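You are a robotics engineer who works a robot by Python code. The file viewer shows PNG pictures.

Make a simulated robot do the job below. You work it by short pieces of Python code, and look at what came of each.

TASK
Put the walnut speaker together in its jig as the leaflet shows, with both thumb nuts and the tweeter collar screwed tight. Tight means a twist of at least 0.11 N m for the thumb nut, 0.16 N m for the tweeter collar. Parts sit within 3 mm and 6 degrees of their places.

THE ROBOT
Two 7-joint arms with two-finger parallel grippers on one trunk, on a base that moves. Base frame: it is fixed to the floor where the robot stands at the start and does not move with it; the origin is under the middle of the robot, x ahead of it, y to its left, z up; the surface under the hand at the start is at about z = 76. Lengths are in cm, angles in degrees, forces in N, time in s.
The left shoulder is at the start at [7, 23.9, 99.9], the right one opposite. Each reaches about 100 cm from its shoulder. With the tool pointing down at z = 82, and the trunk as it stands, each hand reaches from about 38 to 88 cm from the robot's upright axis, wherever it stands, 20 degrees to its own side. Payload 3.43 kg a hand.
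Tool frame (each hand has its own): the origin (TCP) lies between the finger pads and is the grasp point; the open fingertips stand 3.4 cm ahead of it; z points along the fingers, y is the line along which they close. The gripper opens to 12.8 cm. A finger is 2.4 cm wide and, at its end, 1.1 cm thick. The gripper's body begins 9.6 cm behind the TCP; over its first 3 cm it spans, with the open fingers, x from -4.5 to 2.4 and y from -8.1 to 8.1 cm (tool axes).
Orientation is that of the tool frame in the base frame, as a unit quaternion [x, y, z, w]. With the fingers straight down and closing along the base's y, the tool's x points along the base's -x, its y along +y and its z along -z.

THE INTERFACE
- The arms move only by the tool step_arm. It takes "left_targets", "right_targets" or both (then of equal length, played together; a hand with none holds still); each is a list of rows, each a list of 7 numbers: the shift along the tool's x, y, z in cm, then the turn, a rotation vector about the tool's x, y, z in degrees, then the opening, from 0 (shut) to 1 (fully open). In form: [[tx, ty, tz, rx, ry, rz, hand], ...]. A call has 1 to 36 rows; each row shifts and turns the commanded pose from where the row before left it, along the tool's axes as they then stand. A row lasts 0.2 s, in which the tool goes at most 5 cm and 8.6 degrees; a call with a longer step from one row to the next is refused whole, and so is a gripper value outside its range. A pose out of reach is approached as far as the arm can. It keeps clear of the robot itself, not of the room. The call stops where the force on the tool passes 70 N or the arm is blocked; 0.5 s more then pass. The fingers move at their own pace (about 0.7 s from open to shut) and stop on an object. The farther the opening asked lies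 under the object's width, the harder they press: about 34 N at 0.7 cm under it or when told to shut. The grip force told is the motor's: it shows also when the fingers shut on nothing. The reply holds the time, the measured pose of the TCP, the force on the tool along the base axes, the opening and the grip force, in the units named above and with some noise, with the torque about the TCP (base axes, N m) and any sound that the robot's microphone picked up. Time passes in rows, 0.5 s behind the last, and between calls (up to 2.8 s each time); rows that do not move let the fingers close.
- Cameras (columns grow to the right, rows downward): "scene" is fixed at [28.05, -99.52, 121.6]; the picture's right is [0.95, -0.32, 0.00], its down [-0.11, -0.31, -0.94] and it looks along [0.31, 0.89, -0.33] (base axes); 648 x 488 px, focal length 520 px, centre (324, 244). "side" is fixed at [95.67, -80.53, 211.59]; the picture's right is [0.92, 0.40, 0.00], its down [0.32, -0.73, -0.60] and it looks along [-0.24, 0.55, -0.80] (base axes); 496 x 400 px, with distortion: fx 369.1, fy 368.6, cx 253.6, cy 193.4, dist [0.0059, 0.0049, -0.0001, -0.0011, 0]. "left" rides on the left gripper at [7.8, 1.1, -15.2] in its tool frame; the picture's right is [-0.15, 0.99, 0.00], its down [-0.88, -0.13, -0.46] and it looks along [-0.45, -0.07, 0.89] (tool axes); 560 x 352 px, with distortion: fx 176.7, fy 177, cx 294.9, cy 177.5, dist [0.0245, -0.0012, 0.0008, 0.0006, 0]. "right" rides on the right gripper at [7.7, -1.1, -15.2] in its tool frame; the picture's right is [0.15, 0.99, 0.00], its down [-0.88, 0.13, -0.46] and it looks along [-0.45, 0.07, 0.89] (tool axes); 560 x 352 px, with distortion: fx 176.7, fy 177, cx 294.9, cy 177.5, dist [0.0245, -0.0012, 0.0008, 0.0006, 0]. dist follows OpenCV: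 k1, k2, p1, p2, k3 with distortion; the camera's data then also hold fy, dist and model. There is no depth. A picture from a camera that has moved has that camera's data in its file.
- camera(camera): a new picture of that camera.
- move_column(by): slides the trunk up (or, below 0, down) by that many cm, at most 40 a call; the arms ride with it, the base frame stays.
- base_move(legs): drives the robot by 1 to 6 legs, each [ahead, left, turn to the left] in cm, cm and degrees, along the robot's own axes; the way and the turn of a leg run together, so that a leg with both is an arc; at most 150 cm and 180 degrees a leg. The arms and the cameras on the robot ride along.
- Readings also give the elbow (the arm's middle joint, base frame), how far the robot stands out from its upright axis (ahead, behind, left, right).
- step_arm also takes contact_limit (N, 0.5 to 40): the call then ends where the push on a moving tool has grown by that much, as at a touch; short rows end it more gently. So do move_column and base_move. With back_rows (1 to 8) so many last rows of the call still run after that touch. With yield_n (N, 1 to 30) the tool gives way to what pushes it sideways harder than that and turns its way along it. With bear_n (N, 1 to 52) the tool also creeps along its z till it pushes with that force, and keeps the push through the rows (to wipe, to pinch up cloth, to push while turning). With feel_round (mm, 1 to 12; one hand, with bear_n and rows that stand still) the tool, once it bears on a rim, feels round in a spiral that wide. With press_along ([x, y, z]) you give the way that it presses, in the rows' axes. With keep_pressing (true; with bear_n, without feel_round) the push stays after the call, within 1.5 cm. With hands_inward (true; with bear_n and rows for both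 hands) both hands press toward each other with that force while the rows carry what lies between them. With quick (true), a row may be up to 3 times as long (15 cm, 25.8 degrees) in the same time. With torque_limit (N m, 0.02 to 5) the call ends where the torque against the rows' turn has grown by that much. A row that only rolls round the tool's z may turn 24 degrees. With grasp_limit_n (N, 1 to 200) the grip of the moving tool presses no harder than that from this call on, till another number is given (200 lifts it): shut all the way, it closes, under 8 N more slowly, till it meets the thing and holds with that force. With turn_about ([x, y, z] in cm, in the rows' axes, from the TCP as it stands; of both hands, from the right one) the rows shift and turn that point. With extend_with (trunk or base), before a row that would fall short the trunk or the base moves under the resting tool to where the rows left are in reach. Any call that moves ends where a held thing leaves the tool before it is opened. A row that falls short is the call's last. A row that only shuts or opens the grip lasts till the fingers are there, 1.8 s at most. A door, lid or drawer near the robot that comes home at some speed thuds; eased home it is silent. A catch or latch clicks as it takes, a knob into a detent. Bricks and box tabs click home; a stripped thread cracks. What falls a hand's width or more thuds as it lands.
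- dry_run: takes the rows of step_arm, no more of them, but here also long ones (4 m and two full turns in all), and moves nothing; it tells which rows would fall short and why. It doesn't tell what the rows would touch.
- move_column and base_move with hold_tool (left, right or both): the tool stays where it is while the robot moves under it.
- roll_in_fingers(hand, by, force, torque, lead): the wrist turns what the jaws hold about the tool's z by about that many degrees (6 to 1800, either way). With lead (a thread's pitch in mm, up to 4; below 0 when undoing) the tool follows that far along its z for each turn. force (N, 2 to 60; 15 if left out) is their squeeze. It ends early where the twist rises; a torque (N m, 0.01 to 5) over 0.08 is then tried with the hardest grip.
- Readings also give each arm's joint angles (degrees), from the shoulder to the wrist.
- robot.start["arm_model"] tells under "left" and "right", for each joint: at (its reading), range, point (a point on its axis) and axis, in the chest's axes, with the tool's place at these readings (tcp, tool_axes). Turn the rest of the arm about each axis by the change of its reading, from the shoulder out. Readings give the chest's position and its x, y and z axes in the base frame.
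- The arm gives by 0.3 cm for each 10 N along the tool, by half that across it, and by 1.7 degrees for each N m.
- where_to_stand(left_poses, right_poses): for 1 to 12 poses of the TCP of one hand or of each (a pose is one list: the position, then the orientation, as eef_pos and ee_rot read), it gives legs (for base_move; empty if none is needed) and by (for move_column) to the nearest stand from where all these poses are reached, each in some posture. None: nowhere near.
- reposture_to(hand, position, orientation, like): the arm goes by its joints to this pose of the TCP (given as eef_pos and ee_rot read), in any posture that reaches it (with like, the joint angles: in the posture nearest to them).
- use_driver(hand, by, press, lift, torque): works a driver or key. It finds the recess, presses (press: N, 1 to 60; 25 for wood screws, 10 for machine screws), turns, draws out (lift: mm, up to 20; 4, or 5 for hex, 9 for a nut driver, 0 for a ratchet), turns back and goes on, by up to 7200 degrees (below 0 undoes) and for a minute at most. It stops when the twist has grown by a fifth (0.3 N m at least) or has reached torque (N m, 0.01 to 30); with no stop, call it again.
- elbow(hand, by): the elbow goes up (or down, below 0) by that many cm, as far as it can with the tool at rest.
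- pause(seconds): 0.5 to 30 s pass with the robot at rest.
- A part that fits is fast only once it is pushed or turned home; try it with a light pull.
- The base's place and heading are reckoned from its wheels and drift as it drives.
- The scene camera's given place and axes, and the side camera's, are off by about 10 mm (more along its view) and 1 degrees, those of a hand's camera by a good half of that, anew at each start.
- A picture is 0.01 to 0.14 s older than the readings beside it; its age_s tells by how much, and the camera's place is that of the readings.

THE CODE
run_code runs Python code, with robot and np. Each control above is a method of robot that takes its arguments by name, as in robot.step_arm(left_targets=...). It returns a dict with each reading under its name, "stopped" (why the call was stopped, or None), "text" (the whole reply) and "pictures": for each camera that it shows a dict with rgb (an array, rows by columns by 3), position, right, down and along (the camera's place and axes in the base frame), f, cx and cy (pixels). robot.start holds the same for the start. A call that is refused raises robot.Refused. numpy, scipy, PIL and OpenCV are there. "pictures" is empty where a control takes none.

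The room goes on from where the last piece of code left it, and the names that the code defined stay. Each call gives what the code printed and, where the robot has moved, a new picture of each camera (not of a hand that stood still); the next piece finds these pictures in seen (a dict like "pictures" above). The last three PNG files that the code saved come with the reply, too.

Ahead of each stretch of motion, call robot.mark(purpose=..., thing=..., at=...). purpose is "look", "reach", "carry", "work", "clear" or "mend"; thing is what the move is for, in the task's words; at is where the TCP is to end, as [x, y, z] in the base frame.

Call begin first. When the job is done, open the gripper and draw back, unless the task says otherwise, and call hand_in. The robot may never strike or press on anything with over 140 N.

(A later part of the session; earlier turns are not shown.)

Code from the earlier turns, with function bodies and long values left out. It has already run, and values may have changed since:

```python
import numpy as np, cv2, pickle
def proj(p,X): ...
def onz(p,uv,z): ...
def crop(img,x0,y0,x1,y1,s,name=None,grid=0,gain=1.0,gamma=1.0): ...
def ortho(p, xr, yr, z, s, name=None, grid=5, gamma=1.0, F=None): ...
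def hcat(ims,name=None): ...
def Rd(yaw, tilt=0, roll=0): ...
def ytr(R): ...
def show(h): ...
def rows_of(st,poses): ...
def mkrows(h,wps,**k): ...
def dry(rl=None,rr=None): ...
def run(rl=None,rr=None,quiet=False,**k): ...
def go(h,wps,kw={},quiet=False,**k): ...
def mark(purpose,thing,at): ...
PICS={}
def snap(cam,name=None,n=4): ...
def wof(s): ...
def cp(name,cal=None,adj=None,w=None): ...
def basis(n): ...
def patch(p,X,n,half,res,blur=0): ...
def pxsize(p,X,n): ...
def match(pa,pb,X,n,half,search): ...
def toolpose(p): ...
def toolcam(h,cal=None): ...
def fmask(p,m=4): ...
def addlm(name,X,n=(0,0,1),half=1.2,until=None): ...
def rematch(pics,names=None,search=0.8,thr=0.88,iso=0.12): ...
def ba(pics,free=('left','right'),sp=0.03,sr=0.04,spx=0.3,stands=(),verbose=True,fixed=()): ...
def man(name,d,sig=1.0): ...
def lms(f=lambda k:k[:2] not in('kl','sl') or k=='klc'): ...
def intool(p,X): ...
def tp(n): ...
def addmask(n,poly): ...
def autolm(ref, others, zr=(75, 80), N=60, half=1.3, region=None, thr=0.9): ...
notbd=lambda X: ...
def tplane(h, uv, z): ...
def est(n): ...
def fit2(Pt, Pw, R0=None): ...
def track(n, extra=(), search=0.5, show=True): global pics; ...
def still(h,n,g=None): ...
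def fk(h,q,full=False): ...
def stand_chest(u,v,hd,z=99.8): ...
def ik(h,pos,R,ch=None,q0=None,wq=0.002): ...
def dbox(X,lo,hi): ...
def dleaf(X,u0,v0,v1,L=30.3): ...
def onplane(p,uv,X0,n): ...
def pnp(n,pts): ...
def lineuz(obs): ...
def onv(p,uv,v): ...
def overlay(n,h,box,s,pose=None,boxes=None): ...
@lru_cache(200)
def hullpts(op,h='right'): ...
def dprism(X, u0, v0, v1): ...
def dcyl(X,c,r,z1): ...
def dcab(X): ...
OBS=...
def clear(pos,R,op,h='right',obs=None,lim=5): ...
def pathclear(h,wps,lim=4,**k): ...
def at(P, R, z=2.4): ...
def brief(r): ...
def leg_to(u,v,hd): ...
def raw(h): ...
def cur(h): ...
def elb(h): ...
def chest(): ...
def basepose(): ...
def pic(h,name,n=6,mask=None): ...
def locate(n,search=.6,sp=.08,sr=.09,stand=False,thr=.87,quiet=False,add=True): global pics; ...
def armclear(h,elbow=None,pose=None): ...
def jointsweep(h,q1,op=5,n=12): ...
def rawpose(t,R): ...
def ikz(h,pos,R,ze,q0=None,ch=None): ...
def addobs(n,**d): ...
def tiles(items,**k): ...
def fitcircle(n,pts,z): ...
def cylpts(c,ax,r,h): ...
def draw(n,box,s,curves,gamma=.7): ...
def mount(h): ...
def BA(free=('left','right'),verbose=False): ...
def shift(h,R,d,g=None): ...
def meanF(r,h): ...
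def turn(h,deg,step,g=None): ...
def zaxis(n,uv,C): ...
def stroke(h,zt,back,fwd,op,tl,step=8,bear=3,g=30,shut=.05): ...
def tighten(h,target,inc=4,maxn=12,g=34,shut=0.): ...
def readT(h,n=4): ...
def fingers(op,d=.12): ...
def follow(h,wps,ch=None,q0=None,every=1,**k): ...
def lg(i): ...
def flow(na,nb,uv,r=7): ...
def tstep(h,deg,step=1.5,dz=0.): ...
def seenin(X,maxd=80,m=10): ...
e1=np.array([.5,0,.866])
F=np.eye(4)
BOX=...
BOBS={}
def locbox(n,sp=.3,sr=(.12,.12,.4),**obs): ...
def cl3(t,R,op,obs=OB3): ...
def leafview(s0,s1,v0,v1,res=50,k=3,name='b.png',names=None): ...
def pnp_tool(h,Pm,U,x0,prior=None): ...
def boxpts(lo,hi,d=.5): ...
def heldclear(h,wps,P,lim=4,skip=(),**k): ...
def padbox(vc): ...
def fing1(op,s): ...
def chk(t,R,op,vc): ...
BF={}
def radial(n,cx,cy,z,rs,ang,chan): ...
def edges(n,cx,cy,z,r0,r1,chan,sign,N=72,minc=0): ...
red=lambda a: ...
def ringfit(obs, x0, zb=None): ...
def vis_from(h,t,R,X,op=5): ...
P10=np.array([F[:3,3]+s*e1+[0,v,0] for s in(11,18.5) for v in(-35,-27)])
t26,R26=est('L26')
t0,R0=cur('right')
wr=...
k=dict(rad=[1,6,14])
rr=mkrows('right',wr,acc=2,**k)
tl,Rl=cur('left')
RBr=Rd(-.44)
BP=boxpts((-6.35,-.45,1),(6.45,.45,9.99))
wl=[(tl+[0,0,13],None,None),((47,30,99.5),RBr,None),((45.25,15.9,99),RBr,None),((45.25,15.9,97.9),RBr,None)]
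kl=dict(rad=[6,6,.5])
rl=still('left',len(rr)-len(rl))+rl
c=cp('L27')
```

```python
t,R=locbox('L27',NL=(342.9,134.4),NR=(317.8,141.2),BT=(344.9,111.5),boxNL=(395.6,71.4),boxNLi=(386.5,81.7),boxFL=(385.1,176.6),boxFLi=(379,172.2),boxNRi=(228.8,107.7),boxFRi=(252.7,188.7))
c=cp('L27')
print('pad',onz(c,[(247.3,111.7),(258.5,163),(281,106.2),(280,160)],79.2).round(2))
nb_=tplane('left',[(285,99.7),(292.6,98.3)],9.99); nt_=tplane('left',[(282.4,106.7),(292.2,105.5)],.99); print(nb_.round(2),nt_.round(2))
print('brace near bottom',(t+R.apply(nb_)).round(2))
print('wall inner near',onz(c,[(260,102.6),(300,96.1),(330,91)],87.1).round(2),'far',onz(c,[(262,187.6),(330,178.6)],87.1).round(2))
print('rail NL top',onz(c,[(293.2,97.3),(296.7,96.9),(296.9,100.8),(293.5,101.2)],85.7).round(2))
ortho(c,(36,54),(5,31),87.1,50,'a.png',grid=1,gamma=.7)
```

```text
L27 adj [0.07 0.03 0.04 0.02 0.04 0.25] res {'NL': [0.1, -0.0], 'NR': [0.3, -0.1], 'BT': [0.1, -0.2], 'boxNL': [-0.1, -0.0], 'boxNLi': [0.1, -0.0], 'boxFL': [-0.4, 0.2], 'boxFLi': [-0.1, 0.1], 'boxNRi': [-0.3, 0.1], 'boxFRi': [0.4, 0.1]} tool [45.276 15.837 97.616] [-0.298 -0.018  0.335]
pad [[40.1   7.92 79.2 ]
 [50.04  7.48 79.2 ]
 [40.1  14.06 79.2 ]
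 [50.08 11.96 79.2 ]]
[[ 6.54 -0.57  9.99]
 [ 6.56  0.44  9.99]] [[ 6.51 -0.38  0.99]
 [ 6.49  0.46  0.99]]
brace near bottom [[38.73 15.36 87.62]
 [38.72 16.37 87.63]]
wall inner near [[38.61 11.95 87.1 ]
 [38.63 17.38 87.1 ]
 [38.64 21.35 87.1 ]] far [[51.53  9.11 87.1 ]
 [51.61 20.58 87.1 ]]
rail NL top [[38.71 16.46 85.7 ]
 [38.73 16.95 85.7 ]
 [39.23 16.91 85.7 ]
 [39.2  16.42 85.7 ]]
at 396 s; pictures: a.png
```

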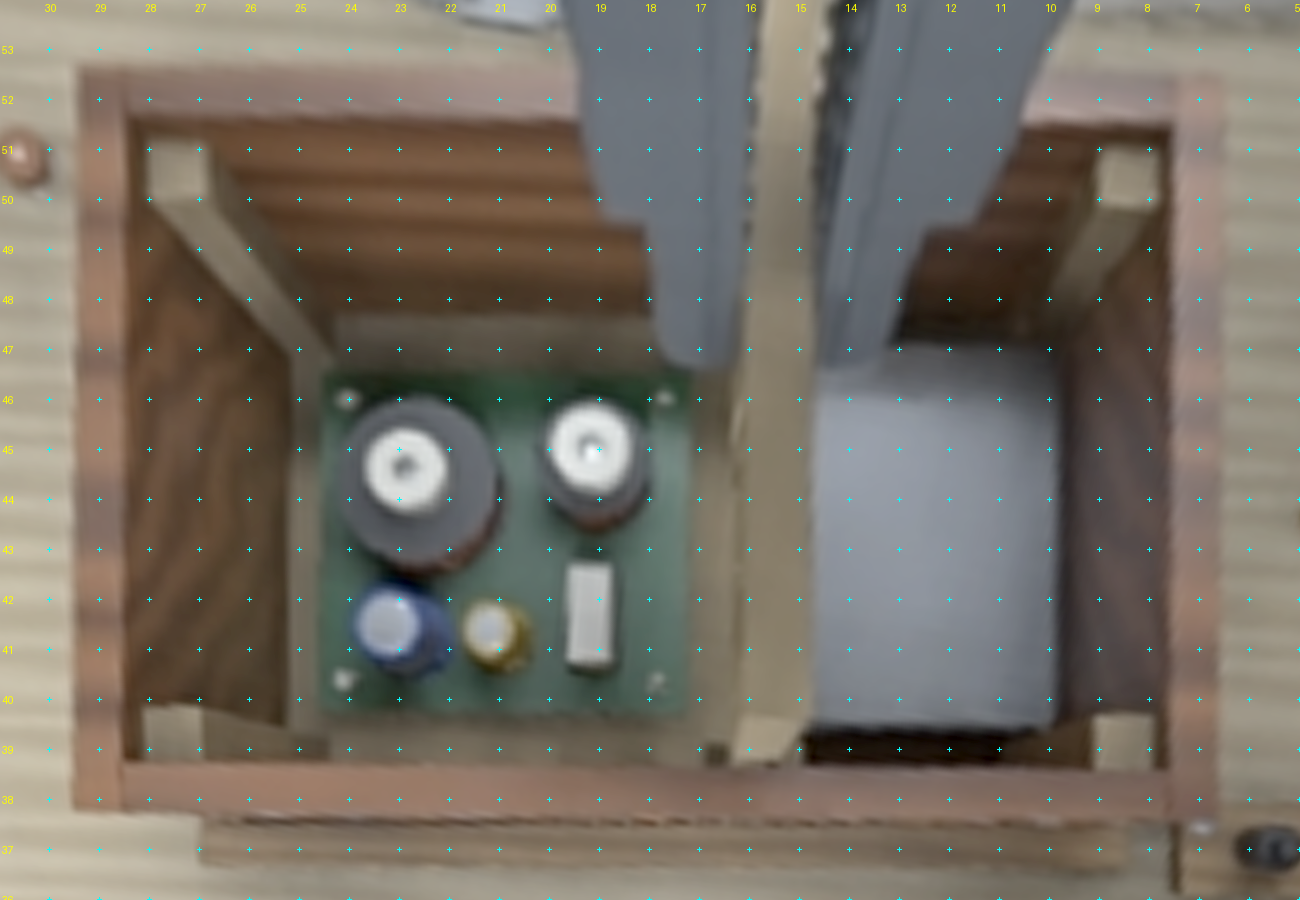

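```python
import inspect
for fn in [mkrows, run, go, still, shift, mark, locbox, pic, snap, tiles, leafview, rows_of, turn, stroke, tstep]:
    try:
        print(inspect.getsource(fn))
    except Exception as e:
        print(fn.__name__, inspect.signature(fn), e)
print(cur('left'), cur('right'))
```

```text
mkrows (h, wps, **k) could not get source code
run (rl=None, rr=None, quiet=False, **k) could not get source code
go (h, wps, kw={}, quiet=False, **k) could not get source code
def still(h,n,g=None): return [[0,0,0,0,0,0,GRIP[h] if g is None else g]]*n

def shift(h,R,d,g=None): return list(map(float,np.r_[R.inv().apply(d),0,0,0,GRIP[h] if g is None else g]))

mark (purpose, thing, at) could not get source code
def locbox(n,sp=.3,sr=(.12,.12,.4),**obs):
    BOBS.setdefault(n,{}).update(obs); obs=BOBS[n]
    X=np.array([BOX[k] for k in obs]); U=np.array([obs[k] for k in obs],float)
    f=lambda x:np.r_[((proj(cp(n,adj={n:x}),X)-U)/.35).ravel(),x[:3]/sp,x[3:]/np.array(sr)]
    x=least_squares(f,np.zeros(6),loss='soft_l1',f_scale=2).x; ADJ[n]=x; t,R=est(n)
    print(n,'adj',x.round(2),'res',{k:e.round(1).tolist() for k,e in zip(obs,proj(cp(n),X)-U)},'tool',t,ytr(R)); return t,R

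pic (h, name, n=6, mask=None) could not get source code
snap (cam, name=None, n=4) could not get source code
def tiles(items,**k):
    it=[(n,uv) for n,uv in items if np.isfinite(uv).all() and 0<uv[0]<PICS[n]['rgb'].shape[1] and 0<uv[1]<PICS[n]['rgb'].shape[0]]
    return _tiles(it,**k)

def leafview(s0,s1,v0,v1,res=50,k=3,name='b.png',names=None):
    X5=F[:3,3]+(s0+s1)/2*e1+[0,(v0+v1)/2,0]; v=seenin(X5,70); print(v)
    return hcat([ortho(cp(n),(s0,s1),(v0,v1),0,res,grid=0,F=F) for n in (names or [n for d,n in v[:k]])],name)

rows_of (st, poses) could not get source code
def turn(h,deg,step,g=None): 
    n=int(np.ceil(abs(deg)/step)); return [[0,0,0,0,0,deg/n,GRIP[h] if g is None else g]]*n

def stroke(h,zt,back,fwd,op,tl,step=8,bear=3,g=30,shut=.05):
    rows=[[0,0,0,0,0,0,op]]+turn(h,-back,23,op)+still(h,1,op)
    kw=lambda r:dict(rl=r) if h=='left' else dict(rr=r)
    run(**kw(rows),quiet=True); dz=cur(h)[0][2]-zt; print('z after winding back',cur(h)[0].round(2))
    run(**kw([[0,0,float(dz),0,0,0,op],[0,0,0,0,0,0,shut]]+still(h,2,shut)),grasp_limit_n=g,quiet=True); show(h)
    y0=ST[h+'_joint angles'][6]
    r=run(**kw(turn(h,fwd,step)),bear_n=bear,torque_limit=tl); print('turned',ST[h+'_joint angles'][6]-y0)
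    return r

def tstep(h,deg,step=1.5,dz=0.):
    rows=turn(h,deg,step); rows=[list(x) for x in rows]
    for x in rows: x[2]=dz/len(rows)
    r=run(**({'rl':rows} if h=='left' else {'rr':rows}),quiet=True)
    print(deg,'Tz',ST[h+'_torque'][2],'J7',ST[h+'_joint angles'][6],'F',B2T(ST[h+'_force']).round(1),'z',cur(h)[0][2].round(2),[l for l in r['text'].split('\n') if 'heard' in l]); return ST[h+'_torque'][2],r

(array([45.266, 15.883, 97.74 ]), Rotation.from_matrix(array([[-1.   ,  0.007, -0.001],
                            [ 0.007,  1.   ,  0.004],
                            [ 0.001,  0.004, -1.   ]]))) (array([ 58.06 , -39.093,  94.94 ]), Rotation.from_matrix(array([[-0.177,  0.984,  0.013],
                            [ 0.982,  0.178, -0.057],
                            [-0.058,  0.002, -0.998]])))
at 396 s; pictures: none, as the robot has not moved
```

```python
print(BOX); print(BF); print(OBS)
print(BOBS['L27'])
from PIL import Image
Image.fromarray(PICS['L27']['rgb'].astype(np.uint8)).resize((1680,1056),Image.LANCZOS).save('a.png')
```

```text
{'SL': array([46.339, 24.411, 80.439]), 'SR': array([46.907, 19.839, 80.422]), 'pFR': array([48.875, 18.236, 78.436]), 'pNR': array([41.336, 18.265, 78.397]), 'ringB': array([42.454, 24.862, 78.502]), 'ringY': array([42.437, 22.454, 78.583]), 'boxFL': array([52.659, 29.439, 87.106]), 'boxFLi': array([51.667, 28.454, 87.122]), 'boxNL': array([37.75 , 29.535, 87.118]), 'boxNLi': array([38.715, 28.543, 87.128]), 'boxFR': array([52.503,  6.53 , 87.117]), 'boxFRi': array([51.492,  7.59 , 87.135]), 'boxNRi': array([38.608,  7.572, 87.063]), 'postFR': array([50.954,  8.099, 86.08 ]), 'NL': array([46.34, 24.41, 80.88]), 'NR': array([46.88, 19.83, 80.88]), 'rNL': array([39.086, 16.699, 85.823]), 'rNR': array([39.072, 15.186,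 85.822]), 'rFL': array([51.22 , 16.607, 85.656]), 'rFR': array([51.178, 15.092, 85.708]), 'BT': array([42.45, 24.87, 80.78])}
{'hNR': array([43.942, 67.368, 78.145]), 'hFR': array([55.03 , 68.612, 78.161]), 'hFL': array([53.139, 85.433, 78.208]), 'cNR': array([43.336, 65.381, 78.039]), 'cFR': array([56.095, 66.82 , 78.138]), 'cFL': array([53.779, 87.465, 78.175])}
{'wall': <function <lambda> at 0x7fd706490cc0>, 'wallL': <function <lambda>.<locals>.<lambda> at 0x7fd7069f1bc0>, 'table': <function <lambda> at 0x7fd7064939c0>, 'leafS': <function <lambda>.<locals>.<lambda> at 0x7fd7069f1d00>, 'strutS': <function <lambda>.<locals>.<lambda> at 0x7fd7069f1760>, 'leafK': <function <lambda>.<locals>.<lambda> at 0x7fd7069f2520>, 'strutK': <function <lambda>.<locals>.<lambda> at 0x7fd7069f2660>, 'cab': <function <lambda> at 0x7fd7069f2480>, 'tray': <function <lambda>.<locals>.<lambda> at 0x7fd7069f1940>, 'kettle': <function <lambda> at 0x7fd706492160>, 'port': <function <lambda> at 0x7fd706490540>, 'thermo': <function <lambda> at 0x7fd706493c40>, 'woofer': <function <lambda> at 0x7fd706493ce0>, 'grille': <function <lambda> at 0x7fd7069f2840>}
{'NL': (342.9, 134.4), 'NR': (317.8, 141.2), 'BT': (344.9, 111.5), 'boxNL': (395.6, 71.4), 'boxNLi': (386.5, 81.7), 'boxFL': (385.1, 176.6), 'boxFLi': (379, 172.2), 'boxNRi': (228.8, 107.7), 'boxFRi': (252.7, 188.7)}
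at 396 s; pictures: a.png
```

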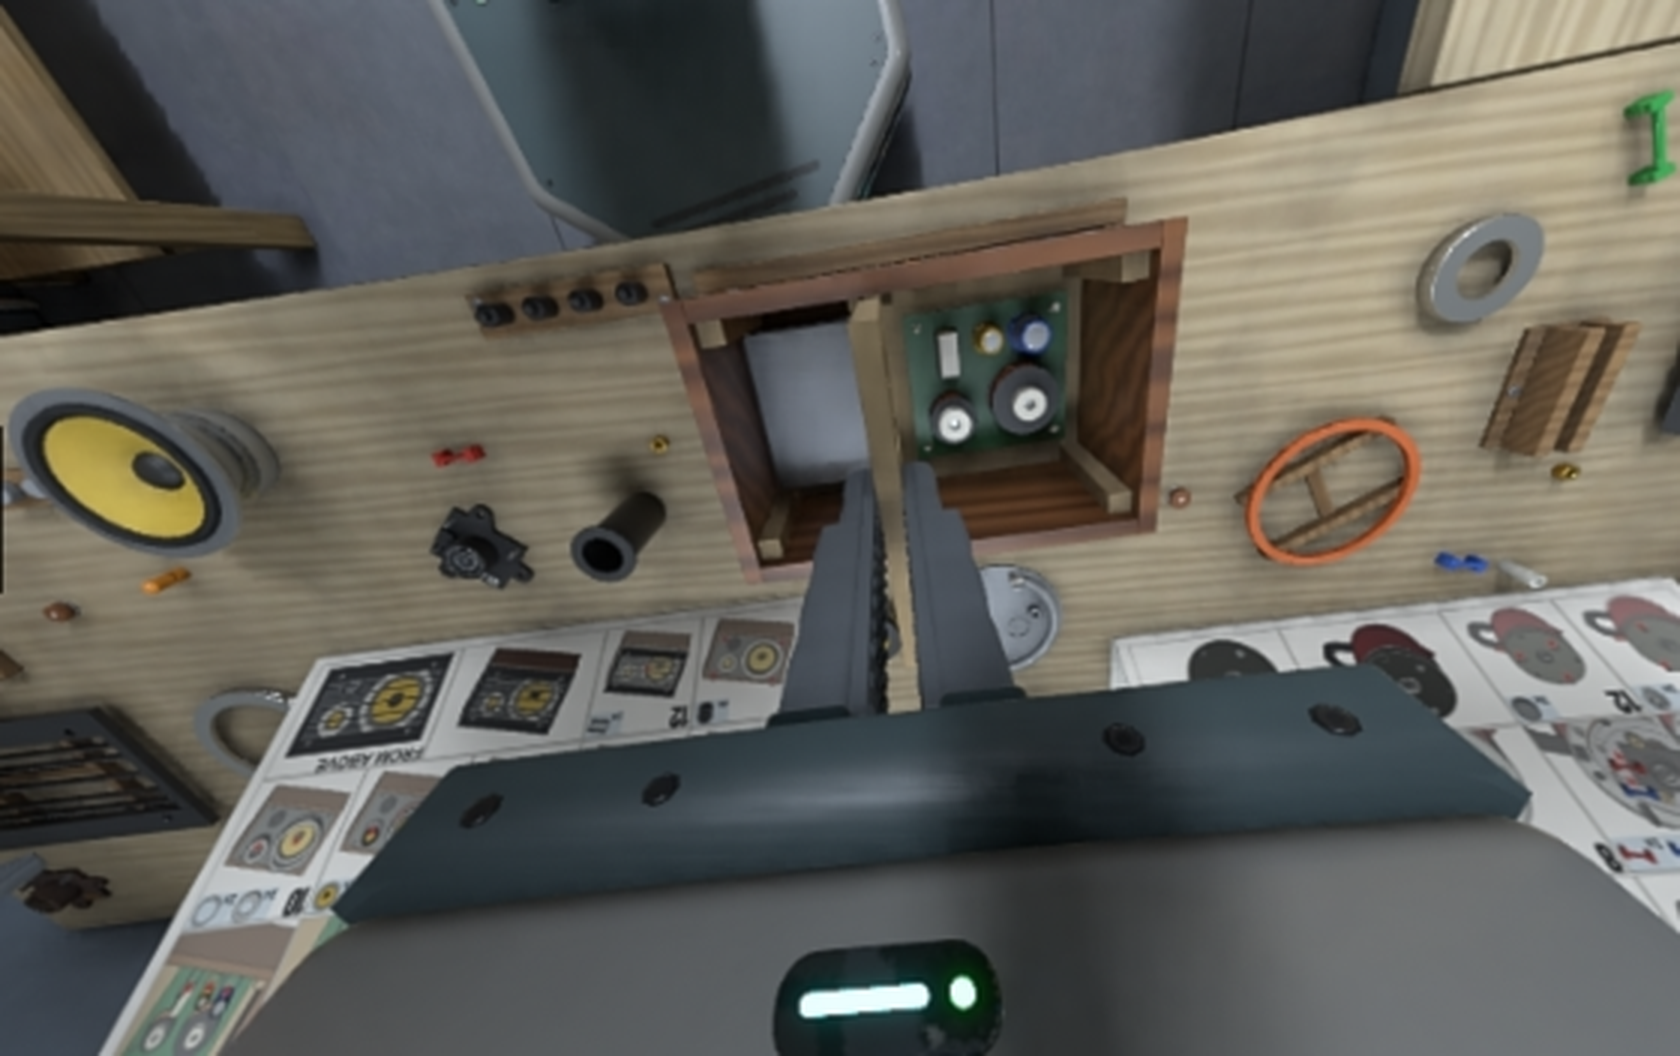

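```python
h='left'; t,R=cur(h)
mark('carry','brace',[45.24,15.9,87.0])
rows=[shift(h,R,np.array([-0.04,0.04,-0.1]))]+[shift(h,R,np.array([0,0,-0.25]))]*10+[shift(h,R,np.array([0,0,-0.5]))]*15
r=run(rl=rows,contact_limit=6)
show(h)
```

```text
>> None ["left joints allow a turn about the tool's z of: [280.0, -100.0]"]
left p [45.12 15.94 87.63] ytr [-0.38  0.04  0.23] open 0.76 gf 27.3 F [-2.5 -0.6  0.6] T [-0.03 -0.04 -0.03] q [62.6, 39.6, -88.5, 134.2, 63.5, -93.3, 85.0] elb [ 39.  49. 111.]
left p [45.12 15.94 87.63] ytr [-0.38  0.04  0.23] open 0.76 gf 27.3 F [-2.5 -0.6  0.6] T [-0.03 -0.04 -0.03] q [62.6, 39.6, -88.5, 134.2, 63.5, -93.3, 85.0] elb [ 39.  49. 111.]
at 402 s; pictures: scene, left, side
```

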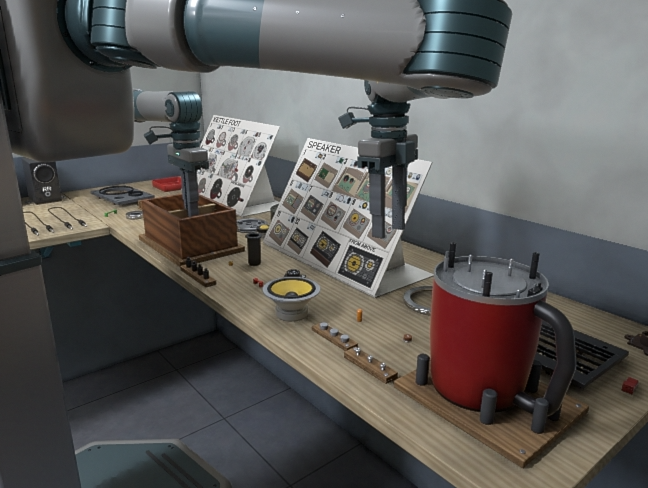

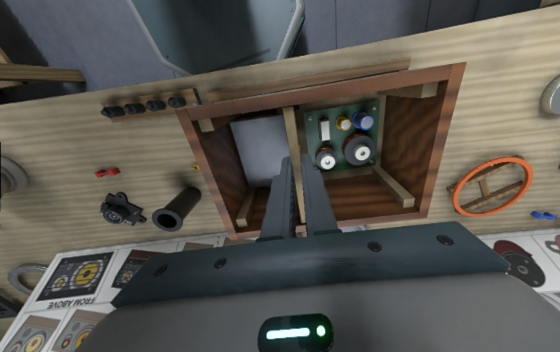

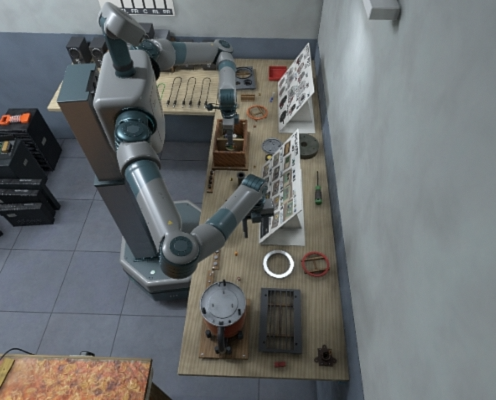

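```python
mark('work','brace',[45.12,15.94,87.0])
r=run(rl=still('left',4),bear_n=12)
print(r['text'])
```

```text
>> None ["left joints allow a turn about the tool's z of: [280.0, -100.0]"]
left p [45.17 15.87 86.95] ytr [-0.38  0.04  0.23] open 0.76 gf 27.2 F [-2.   0.9 11.9] T [ 0.02  0.05 -0.01] q [62.0, 39.6, -88.9, 133.5, 62.6, -92.8, 84.6] elb [ 39.  49. 111.]
clock: 402.9
left_eef_pos: [36.22, 31.3, 86.95]
left_ee_rot: [-0.186, 0.983, 0.002, 0.0]
left_force: [-2.2, 0.1, 11.9]
left_mean force: [-1.68, -0.72, 2.89]
left_torque: [0.0, 0.05, -0.01]
left_opening: 0.76
left_grasp_force: 27.2
left_joint angles: [62.0, 39.6, -88.9, 133.5, 62.6, -92.8, 84.6]
left_elbow: [17.71, 59.89, 110.78]
right_eef_pos: [68.55, -14.98, 94.97]
right_ee_rot: [0.484, 0.875, -0.013, 0.025]
right_force: [-0.4, 0.1, -0.6]
right_mean force: [0.21, -0.15, -0.29]
right_torque: [-0.01, 0.01, 0.0]
right_opening: 5.62
right_grasp_force: 0.2
right_joint angles: [77.7, 74.4, -90.4, 126.3, -102.3, 84.5, -39.4]
right_elbow: [60.25, -46.47, 123.85]
left joints allow a turn about the tool's z of: [280.0, -100.0]
trunk travel left (down, up): [-74.9, 19.1]
robot x, y, heading: [9.62, -1.49, 30.1]
stands out: [51.0, 29.9, 55.5, 71.8]
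chest position: [9.84, -1.29, 127.05]
chest axes: [[0.8668, 0.4986, -0.0022], [-0.4986, 0.8668, 0.0011], [0.0024, 0.0002, 1.0]]
at 403 s; pictures: scene, left, side
```

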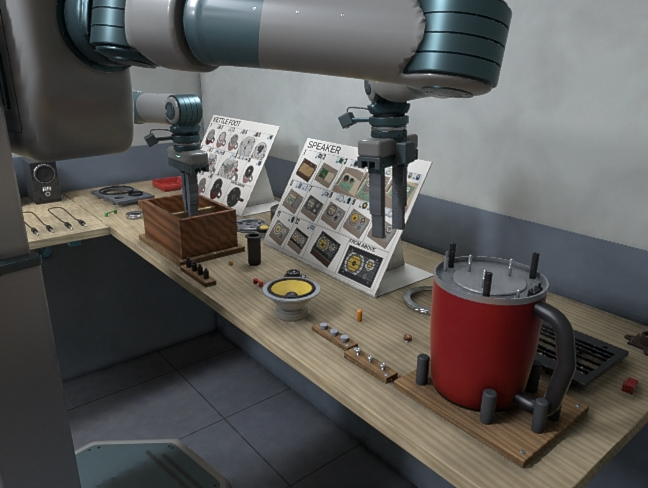

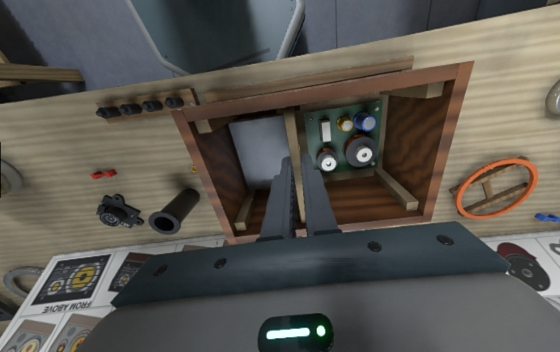

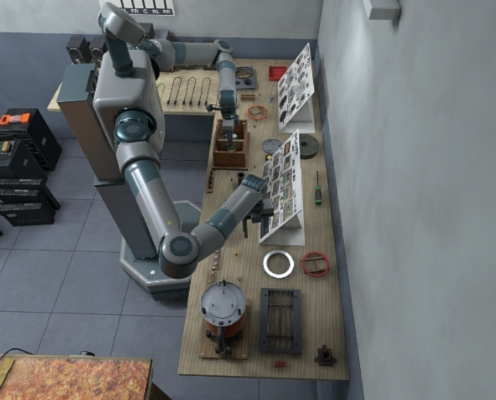

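```python
r=run(rl=still('left',4),bear_n=22)
print([l for l in r['text'].split('\n') if 'heard' in l or 'mean' in l])
pic('left','L28')
crop(PICS['L28']['rgb'],200,60,440,260,6,'a.png',gamma=.75)
```

```text
>> None ["left joints allow a turn about the tool's z of: [280.0, -100.0]"]
left p [45.18 15.83 86.95] ytr [-0.38  0.04  0.23] open 0.76 gf 26.9 F [-3.4  1.1 21.3] T [0.05 0.07 0.01] q [62.0, 39.5, -88.8, 133.4, 62.7, -92.9, 84.5] elb [ 39.  49. 111.]
['left_mean force: [-3.54, -0.22, 19.04]', 'right_mean force: [0.15, -0.21, -0.1]']
at 404 s; pictures: scene, side, a.png
```

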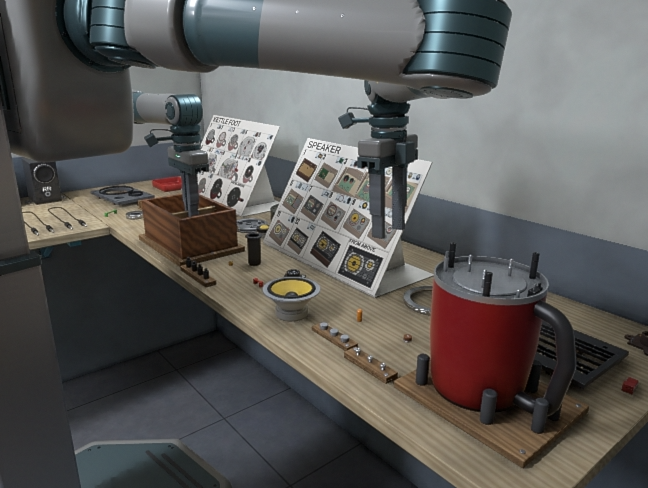

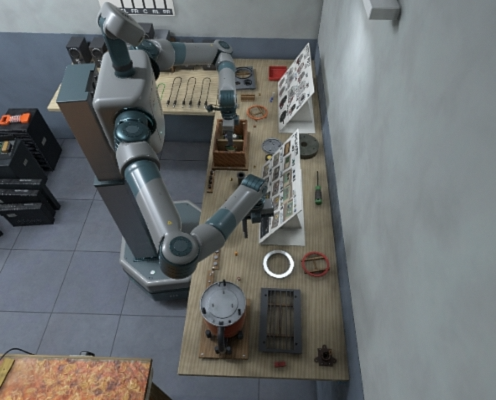

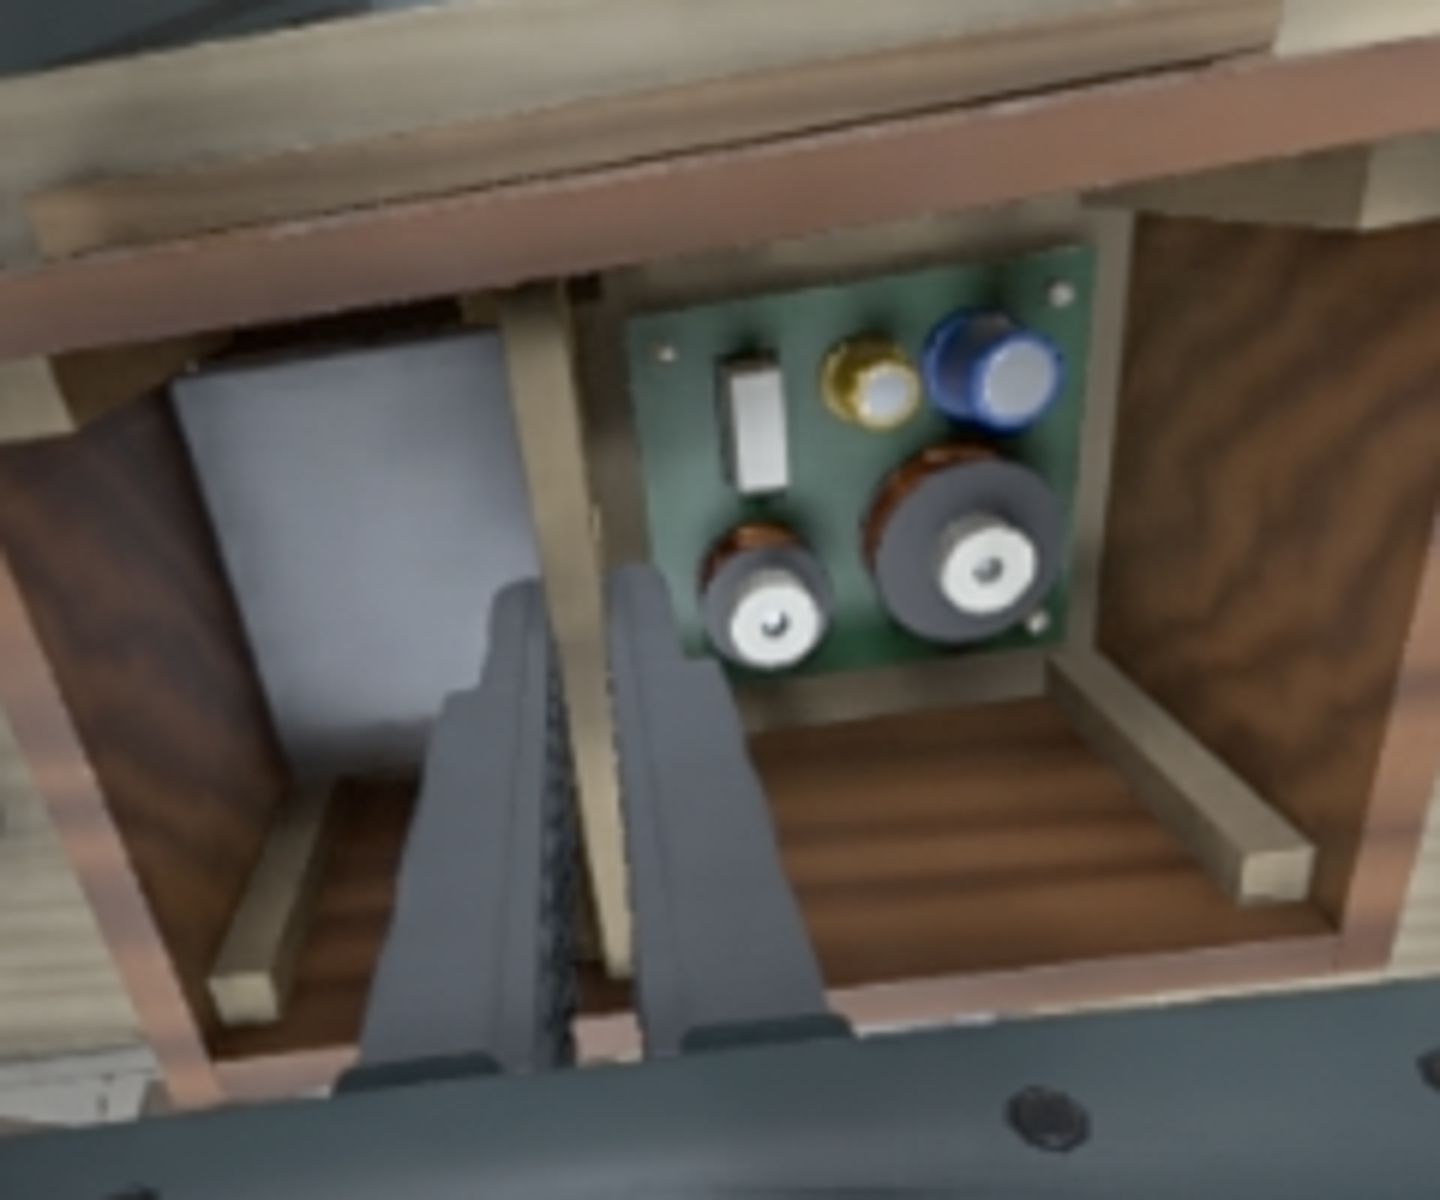

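```python
print(F, e1)
print(list(PICS.keys()))
im=leafview(0,32,-36,7,res=30,k=1,name='b.png')
```

```text
[[ 0.5    0.    -0.866 59.9  ]
 [ 0.     1.     0.     0.   ]
 [ 0.866  0.     0.5   75.9  ]
 [ 0.     0.     0.     1.   ]] [0.5   0.    0.866]
['SC0', 'SI0', 'LE0', 'RI0', 'L1', 'SI1', 'SC1', 'L2', 'L3', 'L4', 'L5', 'L6', 'L7', 'L8', 'L9', 'L10', 'SC2', 'SI2', 'L11', 'R1', 'L12', 'R2', 'L13', 'R3', 'L14', 'R4', 'R5', 'L15', 'R6', 'L16', 'L17', 'L18', 'R7', 'R8', 'L19', 'R9', 'R10', 'R11', 'R12', 'R13', 'R14', 'R15', 'R16', 'SC3', 'R17', 'R18', 'R19', 'R20', 'R21', 'R22', 'R23', 'R24', 'R25', 'R26', 'R27', 'R28', 'R29', 'SC4', 'SI4', 'R30', 'R31', 'R32', 'R33', 'L20', 'R34', 'R35', 'R36', 'R37', 'R38', 'R39', 'R40', 'R41', 'R42', 'R43', 'R44', 'SI5', 'SC5', 'R45', 'R46', 'R47', 'R48', 'R49', 'L21', 'R50', 'L22', 'R51', 'L23', 'L24', 'L25', 'R52', 'L26', 'R53', 'R54', 'R55', 'R56', 'R57', 'R58', 'R59', 'R60', 'R61', 'R62', 'R63', 'R64', 'R65', 'R66', 'R67', 'R68', 'R69', 'R70', 'R71', 'L27', 'L28']
[(30, 'R9'), (35, 'R2'), (39, 'R1'), (39, 'RI0'), (48, 'R31'), (49, 'L5'), (65, 'L2')]
at 404 s; pictures: b.png
```

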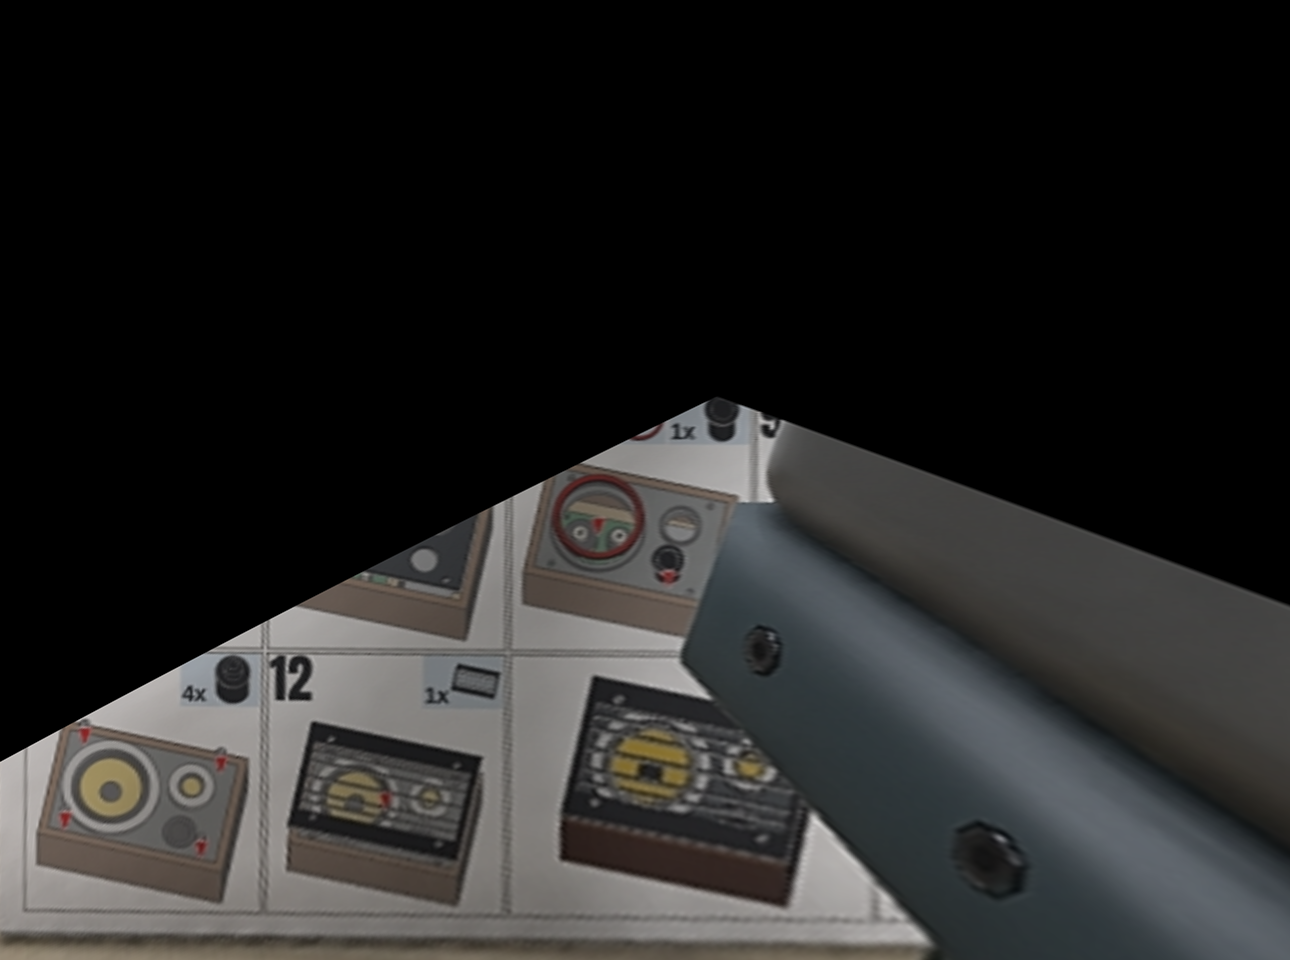

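```python
v=seenin(np.array([48.5,76.4,78.1]),70); print(v)
hcat([ortho(cp(n),(38,60),(62,90),78.15,28,grid=0) for d,n in v[:3]],'a.png')
v=seenin(np.array([82.8,-43.7,77.4]),90); print(v)
hcat([ortho(cp(n),(58,92),(-54,-34),77.4,24,grid=0) for d,n in v[:3]],'b.png')
```

```text
[(19, 'L19'), (24, 'L18'), (29, 'L26'), (30, 'L20'), (32, 'L25'), (43, 'L11'), (44, 'L1'), (46, 'L3'), (53, 'L2')]
[(28, 'R4'), (28, 'R5'), (35, 'R3'), (43, 'R71'), (50, 'R2'), (63, 'R1'), (64, 'R6'), (78, 'R64'), (78, 'R65'), (82, 'R32'), (83, 'R31'), (84, 'L5'), (88, 'L10')]
at 404 s; pictures: b.png
```

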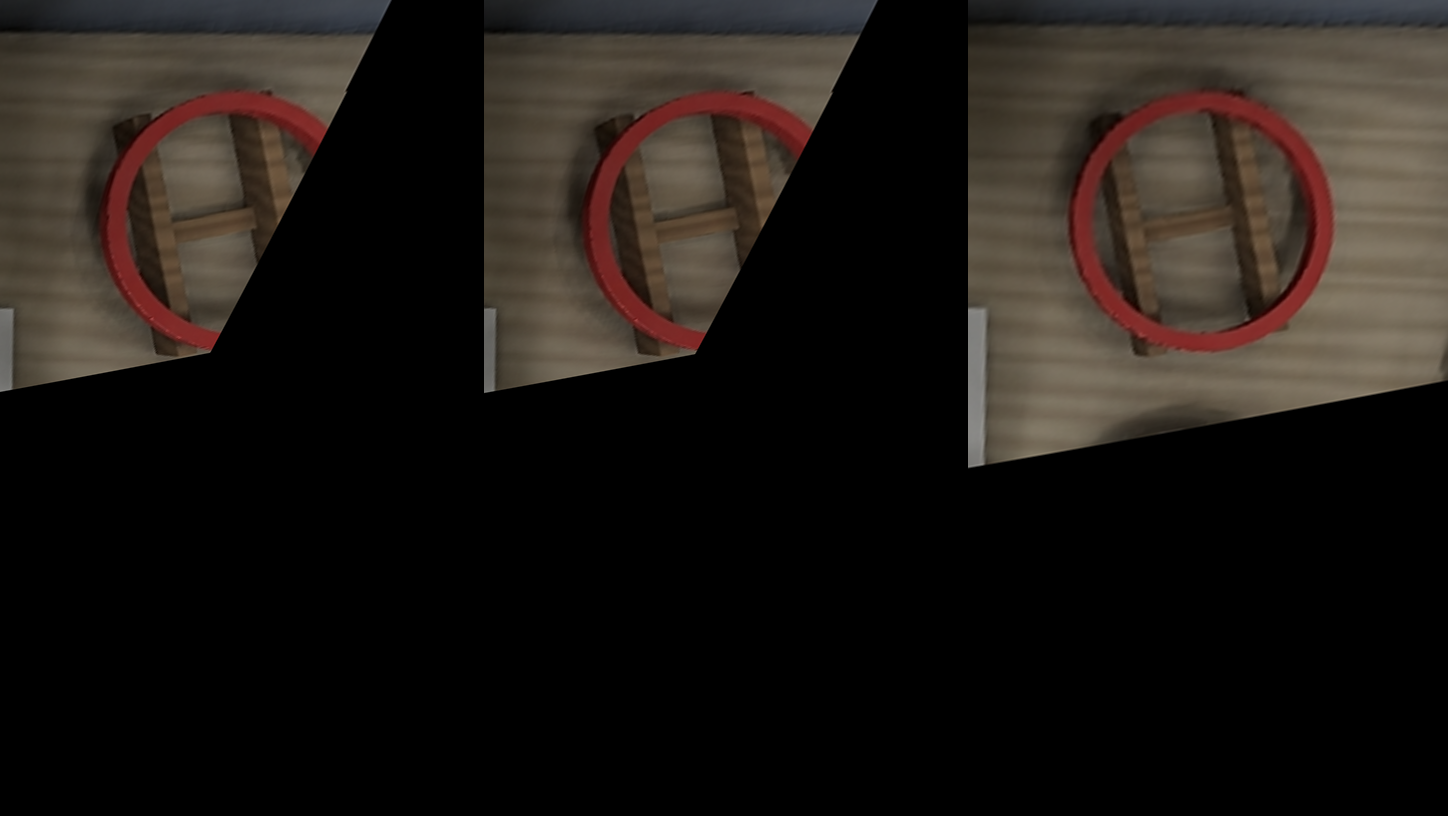

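View /tmp/a.png

```text
The path /tmp/a.png does not exist. Please provide a valid path.
```

```python
import os; print(os.getcwd(), os.listdir('.'))
im=hcat([ortho(cp(n),(38,60),(62,90),78.15,22,grid=0) for n in ['L19','L26','L25']],'c.png'); print(type(im))
```

```text
/workdir/runs/start0 ['pic_R15.pkl', 'pic_L4.pkl', 'pic_R18.pkl', 'pic_L12.pkl', 'pic_SC2.pkl', 'pic_R62.pkl', 'now.json', 'pic_R12.pkl', '.link', 'pic_R1.pkl', 'pic_SI4.pkl', 'pic_L25.pkl', 'lib3.py', 'pic_L5.pkl', 'pic_R58.pkl', 'pic_R65.pkl', 'pic_R5.pkl', 'pic_L6.pkl', 'pic_LE0.pkl', '.new', 'pic_R37.pkl', 'a.png', 'pic_R54.pkl', 'a7909.png', 'pic_R50.pkl', 'lib4.py', 'pic_L17.pkl', 'pic_R51.pkl', 'pic_L10.pkl', 'pic_R40.pkl', 'pic_RI0.pkl', '.mark', 'pic_R35.pkl', 'pic_R41.pkl', 'pic_R42.pkl', 'pic_L28.pkl', 'lib4b.py', 'pic_L18.pkl', 'pic_R20.pkl', 'c.png', 'pic_R31.pkl', 'pic_L22.pkl', 'pic_R45.pkl', 'pic_R55.pkl', 'pic_R66.pkl', 'pic_R36.pkl', 'pic_R25.pkl', 'pic_L1.pkl', 'pic_R26.pkl', 's0_right.png', 'pic_R21.pkl', '.shown', 'pic_R44.pkl', 'pic_R6.pkl', 'pic_L16.pkl', 'pic_R32.pkl', 'pic_R38.pkl', 'pic_R10.pkl', 'lib6.py', 'pic_SI5.pkl', 'pic_R3.pkl', 'pic_R59.pkl', 'pic_R56.pkl', 'pic_R2.pkl', 'pic_R70.pkl', 'pic_R48.pkl', 'pic_R11.pkl', 'pic_L23.pkl', 'pic_R22.pkl', 'pic_L19.pkl', 'pic_R8.pkl', 'pic_L2.pkl', 'pic_L3.pkl', 'pic_R53.pkl', 'pic_R14.pkl', 'pic_L27.pkl', 'pic_R24.pkl', 'lib4c.py', 'pic_R30.pkl', 'pic_R19.pkl', 'pic_R67.pkl', 'pic_R34.pkl', 'pic_L15.pkl', 'pic_L11.pkl', 'lib2.py', 'pic_R29.pkl', 's0_scene.png', 'printed.txt', 'pic_R17.pkl', 'pic_R64.pkl', 'pic_R13.pkl', 'pic_R43.pkl', 'pic_R57.pkl', 'pic_L21.pkl', 'pic_SC5.pkl', 'pic_R71.pkl', 'pic_L26.pkl', 'lib5.py', 'pic_R68.pkl', 'pic_SC3.pkl', 'pic_R63.pkl', 'pic_SI0.pkl', 'pic_L9.pkl', 'pic_L13.pkl', 'pic_R16.pkl', 'pic_R60.pkl',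 'pic_SI1.pkl', 'pic_SC0.pkl', 'pic_R52.pkl', 'lib7.py', 'pics', 'pic_R28.pkl', 'pic_R69.pkl', 'lib1.py', 'pic_R61.pkl', 'pic_R9.pkl', 'pic_R39.pkl', 'pic_R7.pkl', 'pic_R49.pkl', 'a7895.png', 'pic_R46.pkl', 'pic_R4.pkl', 'pic_L20.pkl', 'pic_R47.pkl', 'pic_L24.pkl', 'pic_R33.pkl', 'pic_L8.pkl', 's0_side.png', 'pic_L7.pkl', 'pic_SI2.pkl', 'pic_SC4.pkl', 'pic_R27.pkl', 'pic_R23.pkl', 'b.png', 'pic_L14.pkl', 's0_left.png', 'pic_SC1.pkl']
<class 'PIL.Image.Image'>
at 404 s; pictures: c.png
```

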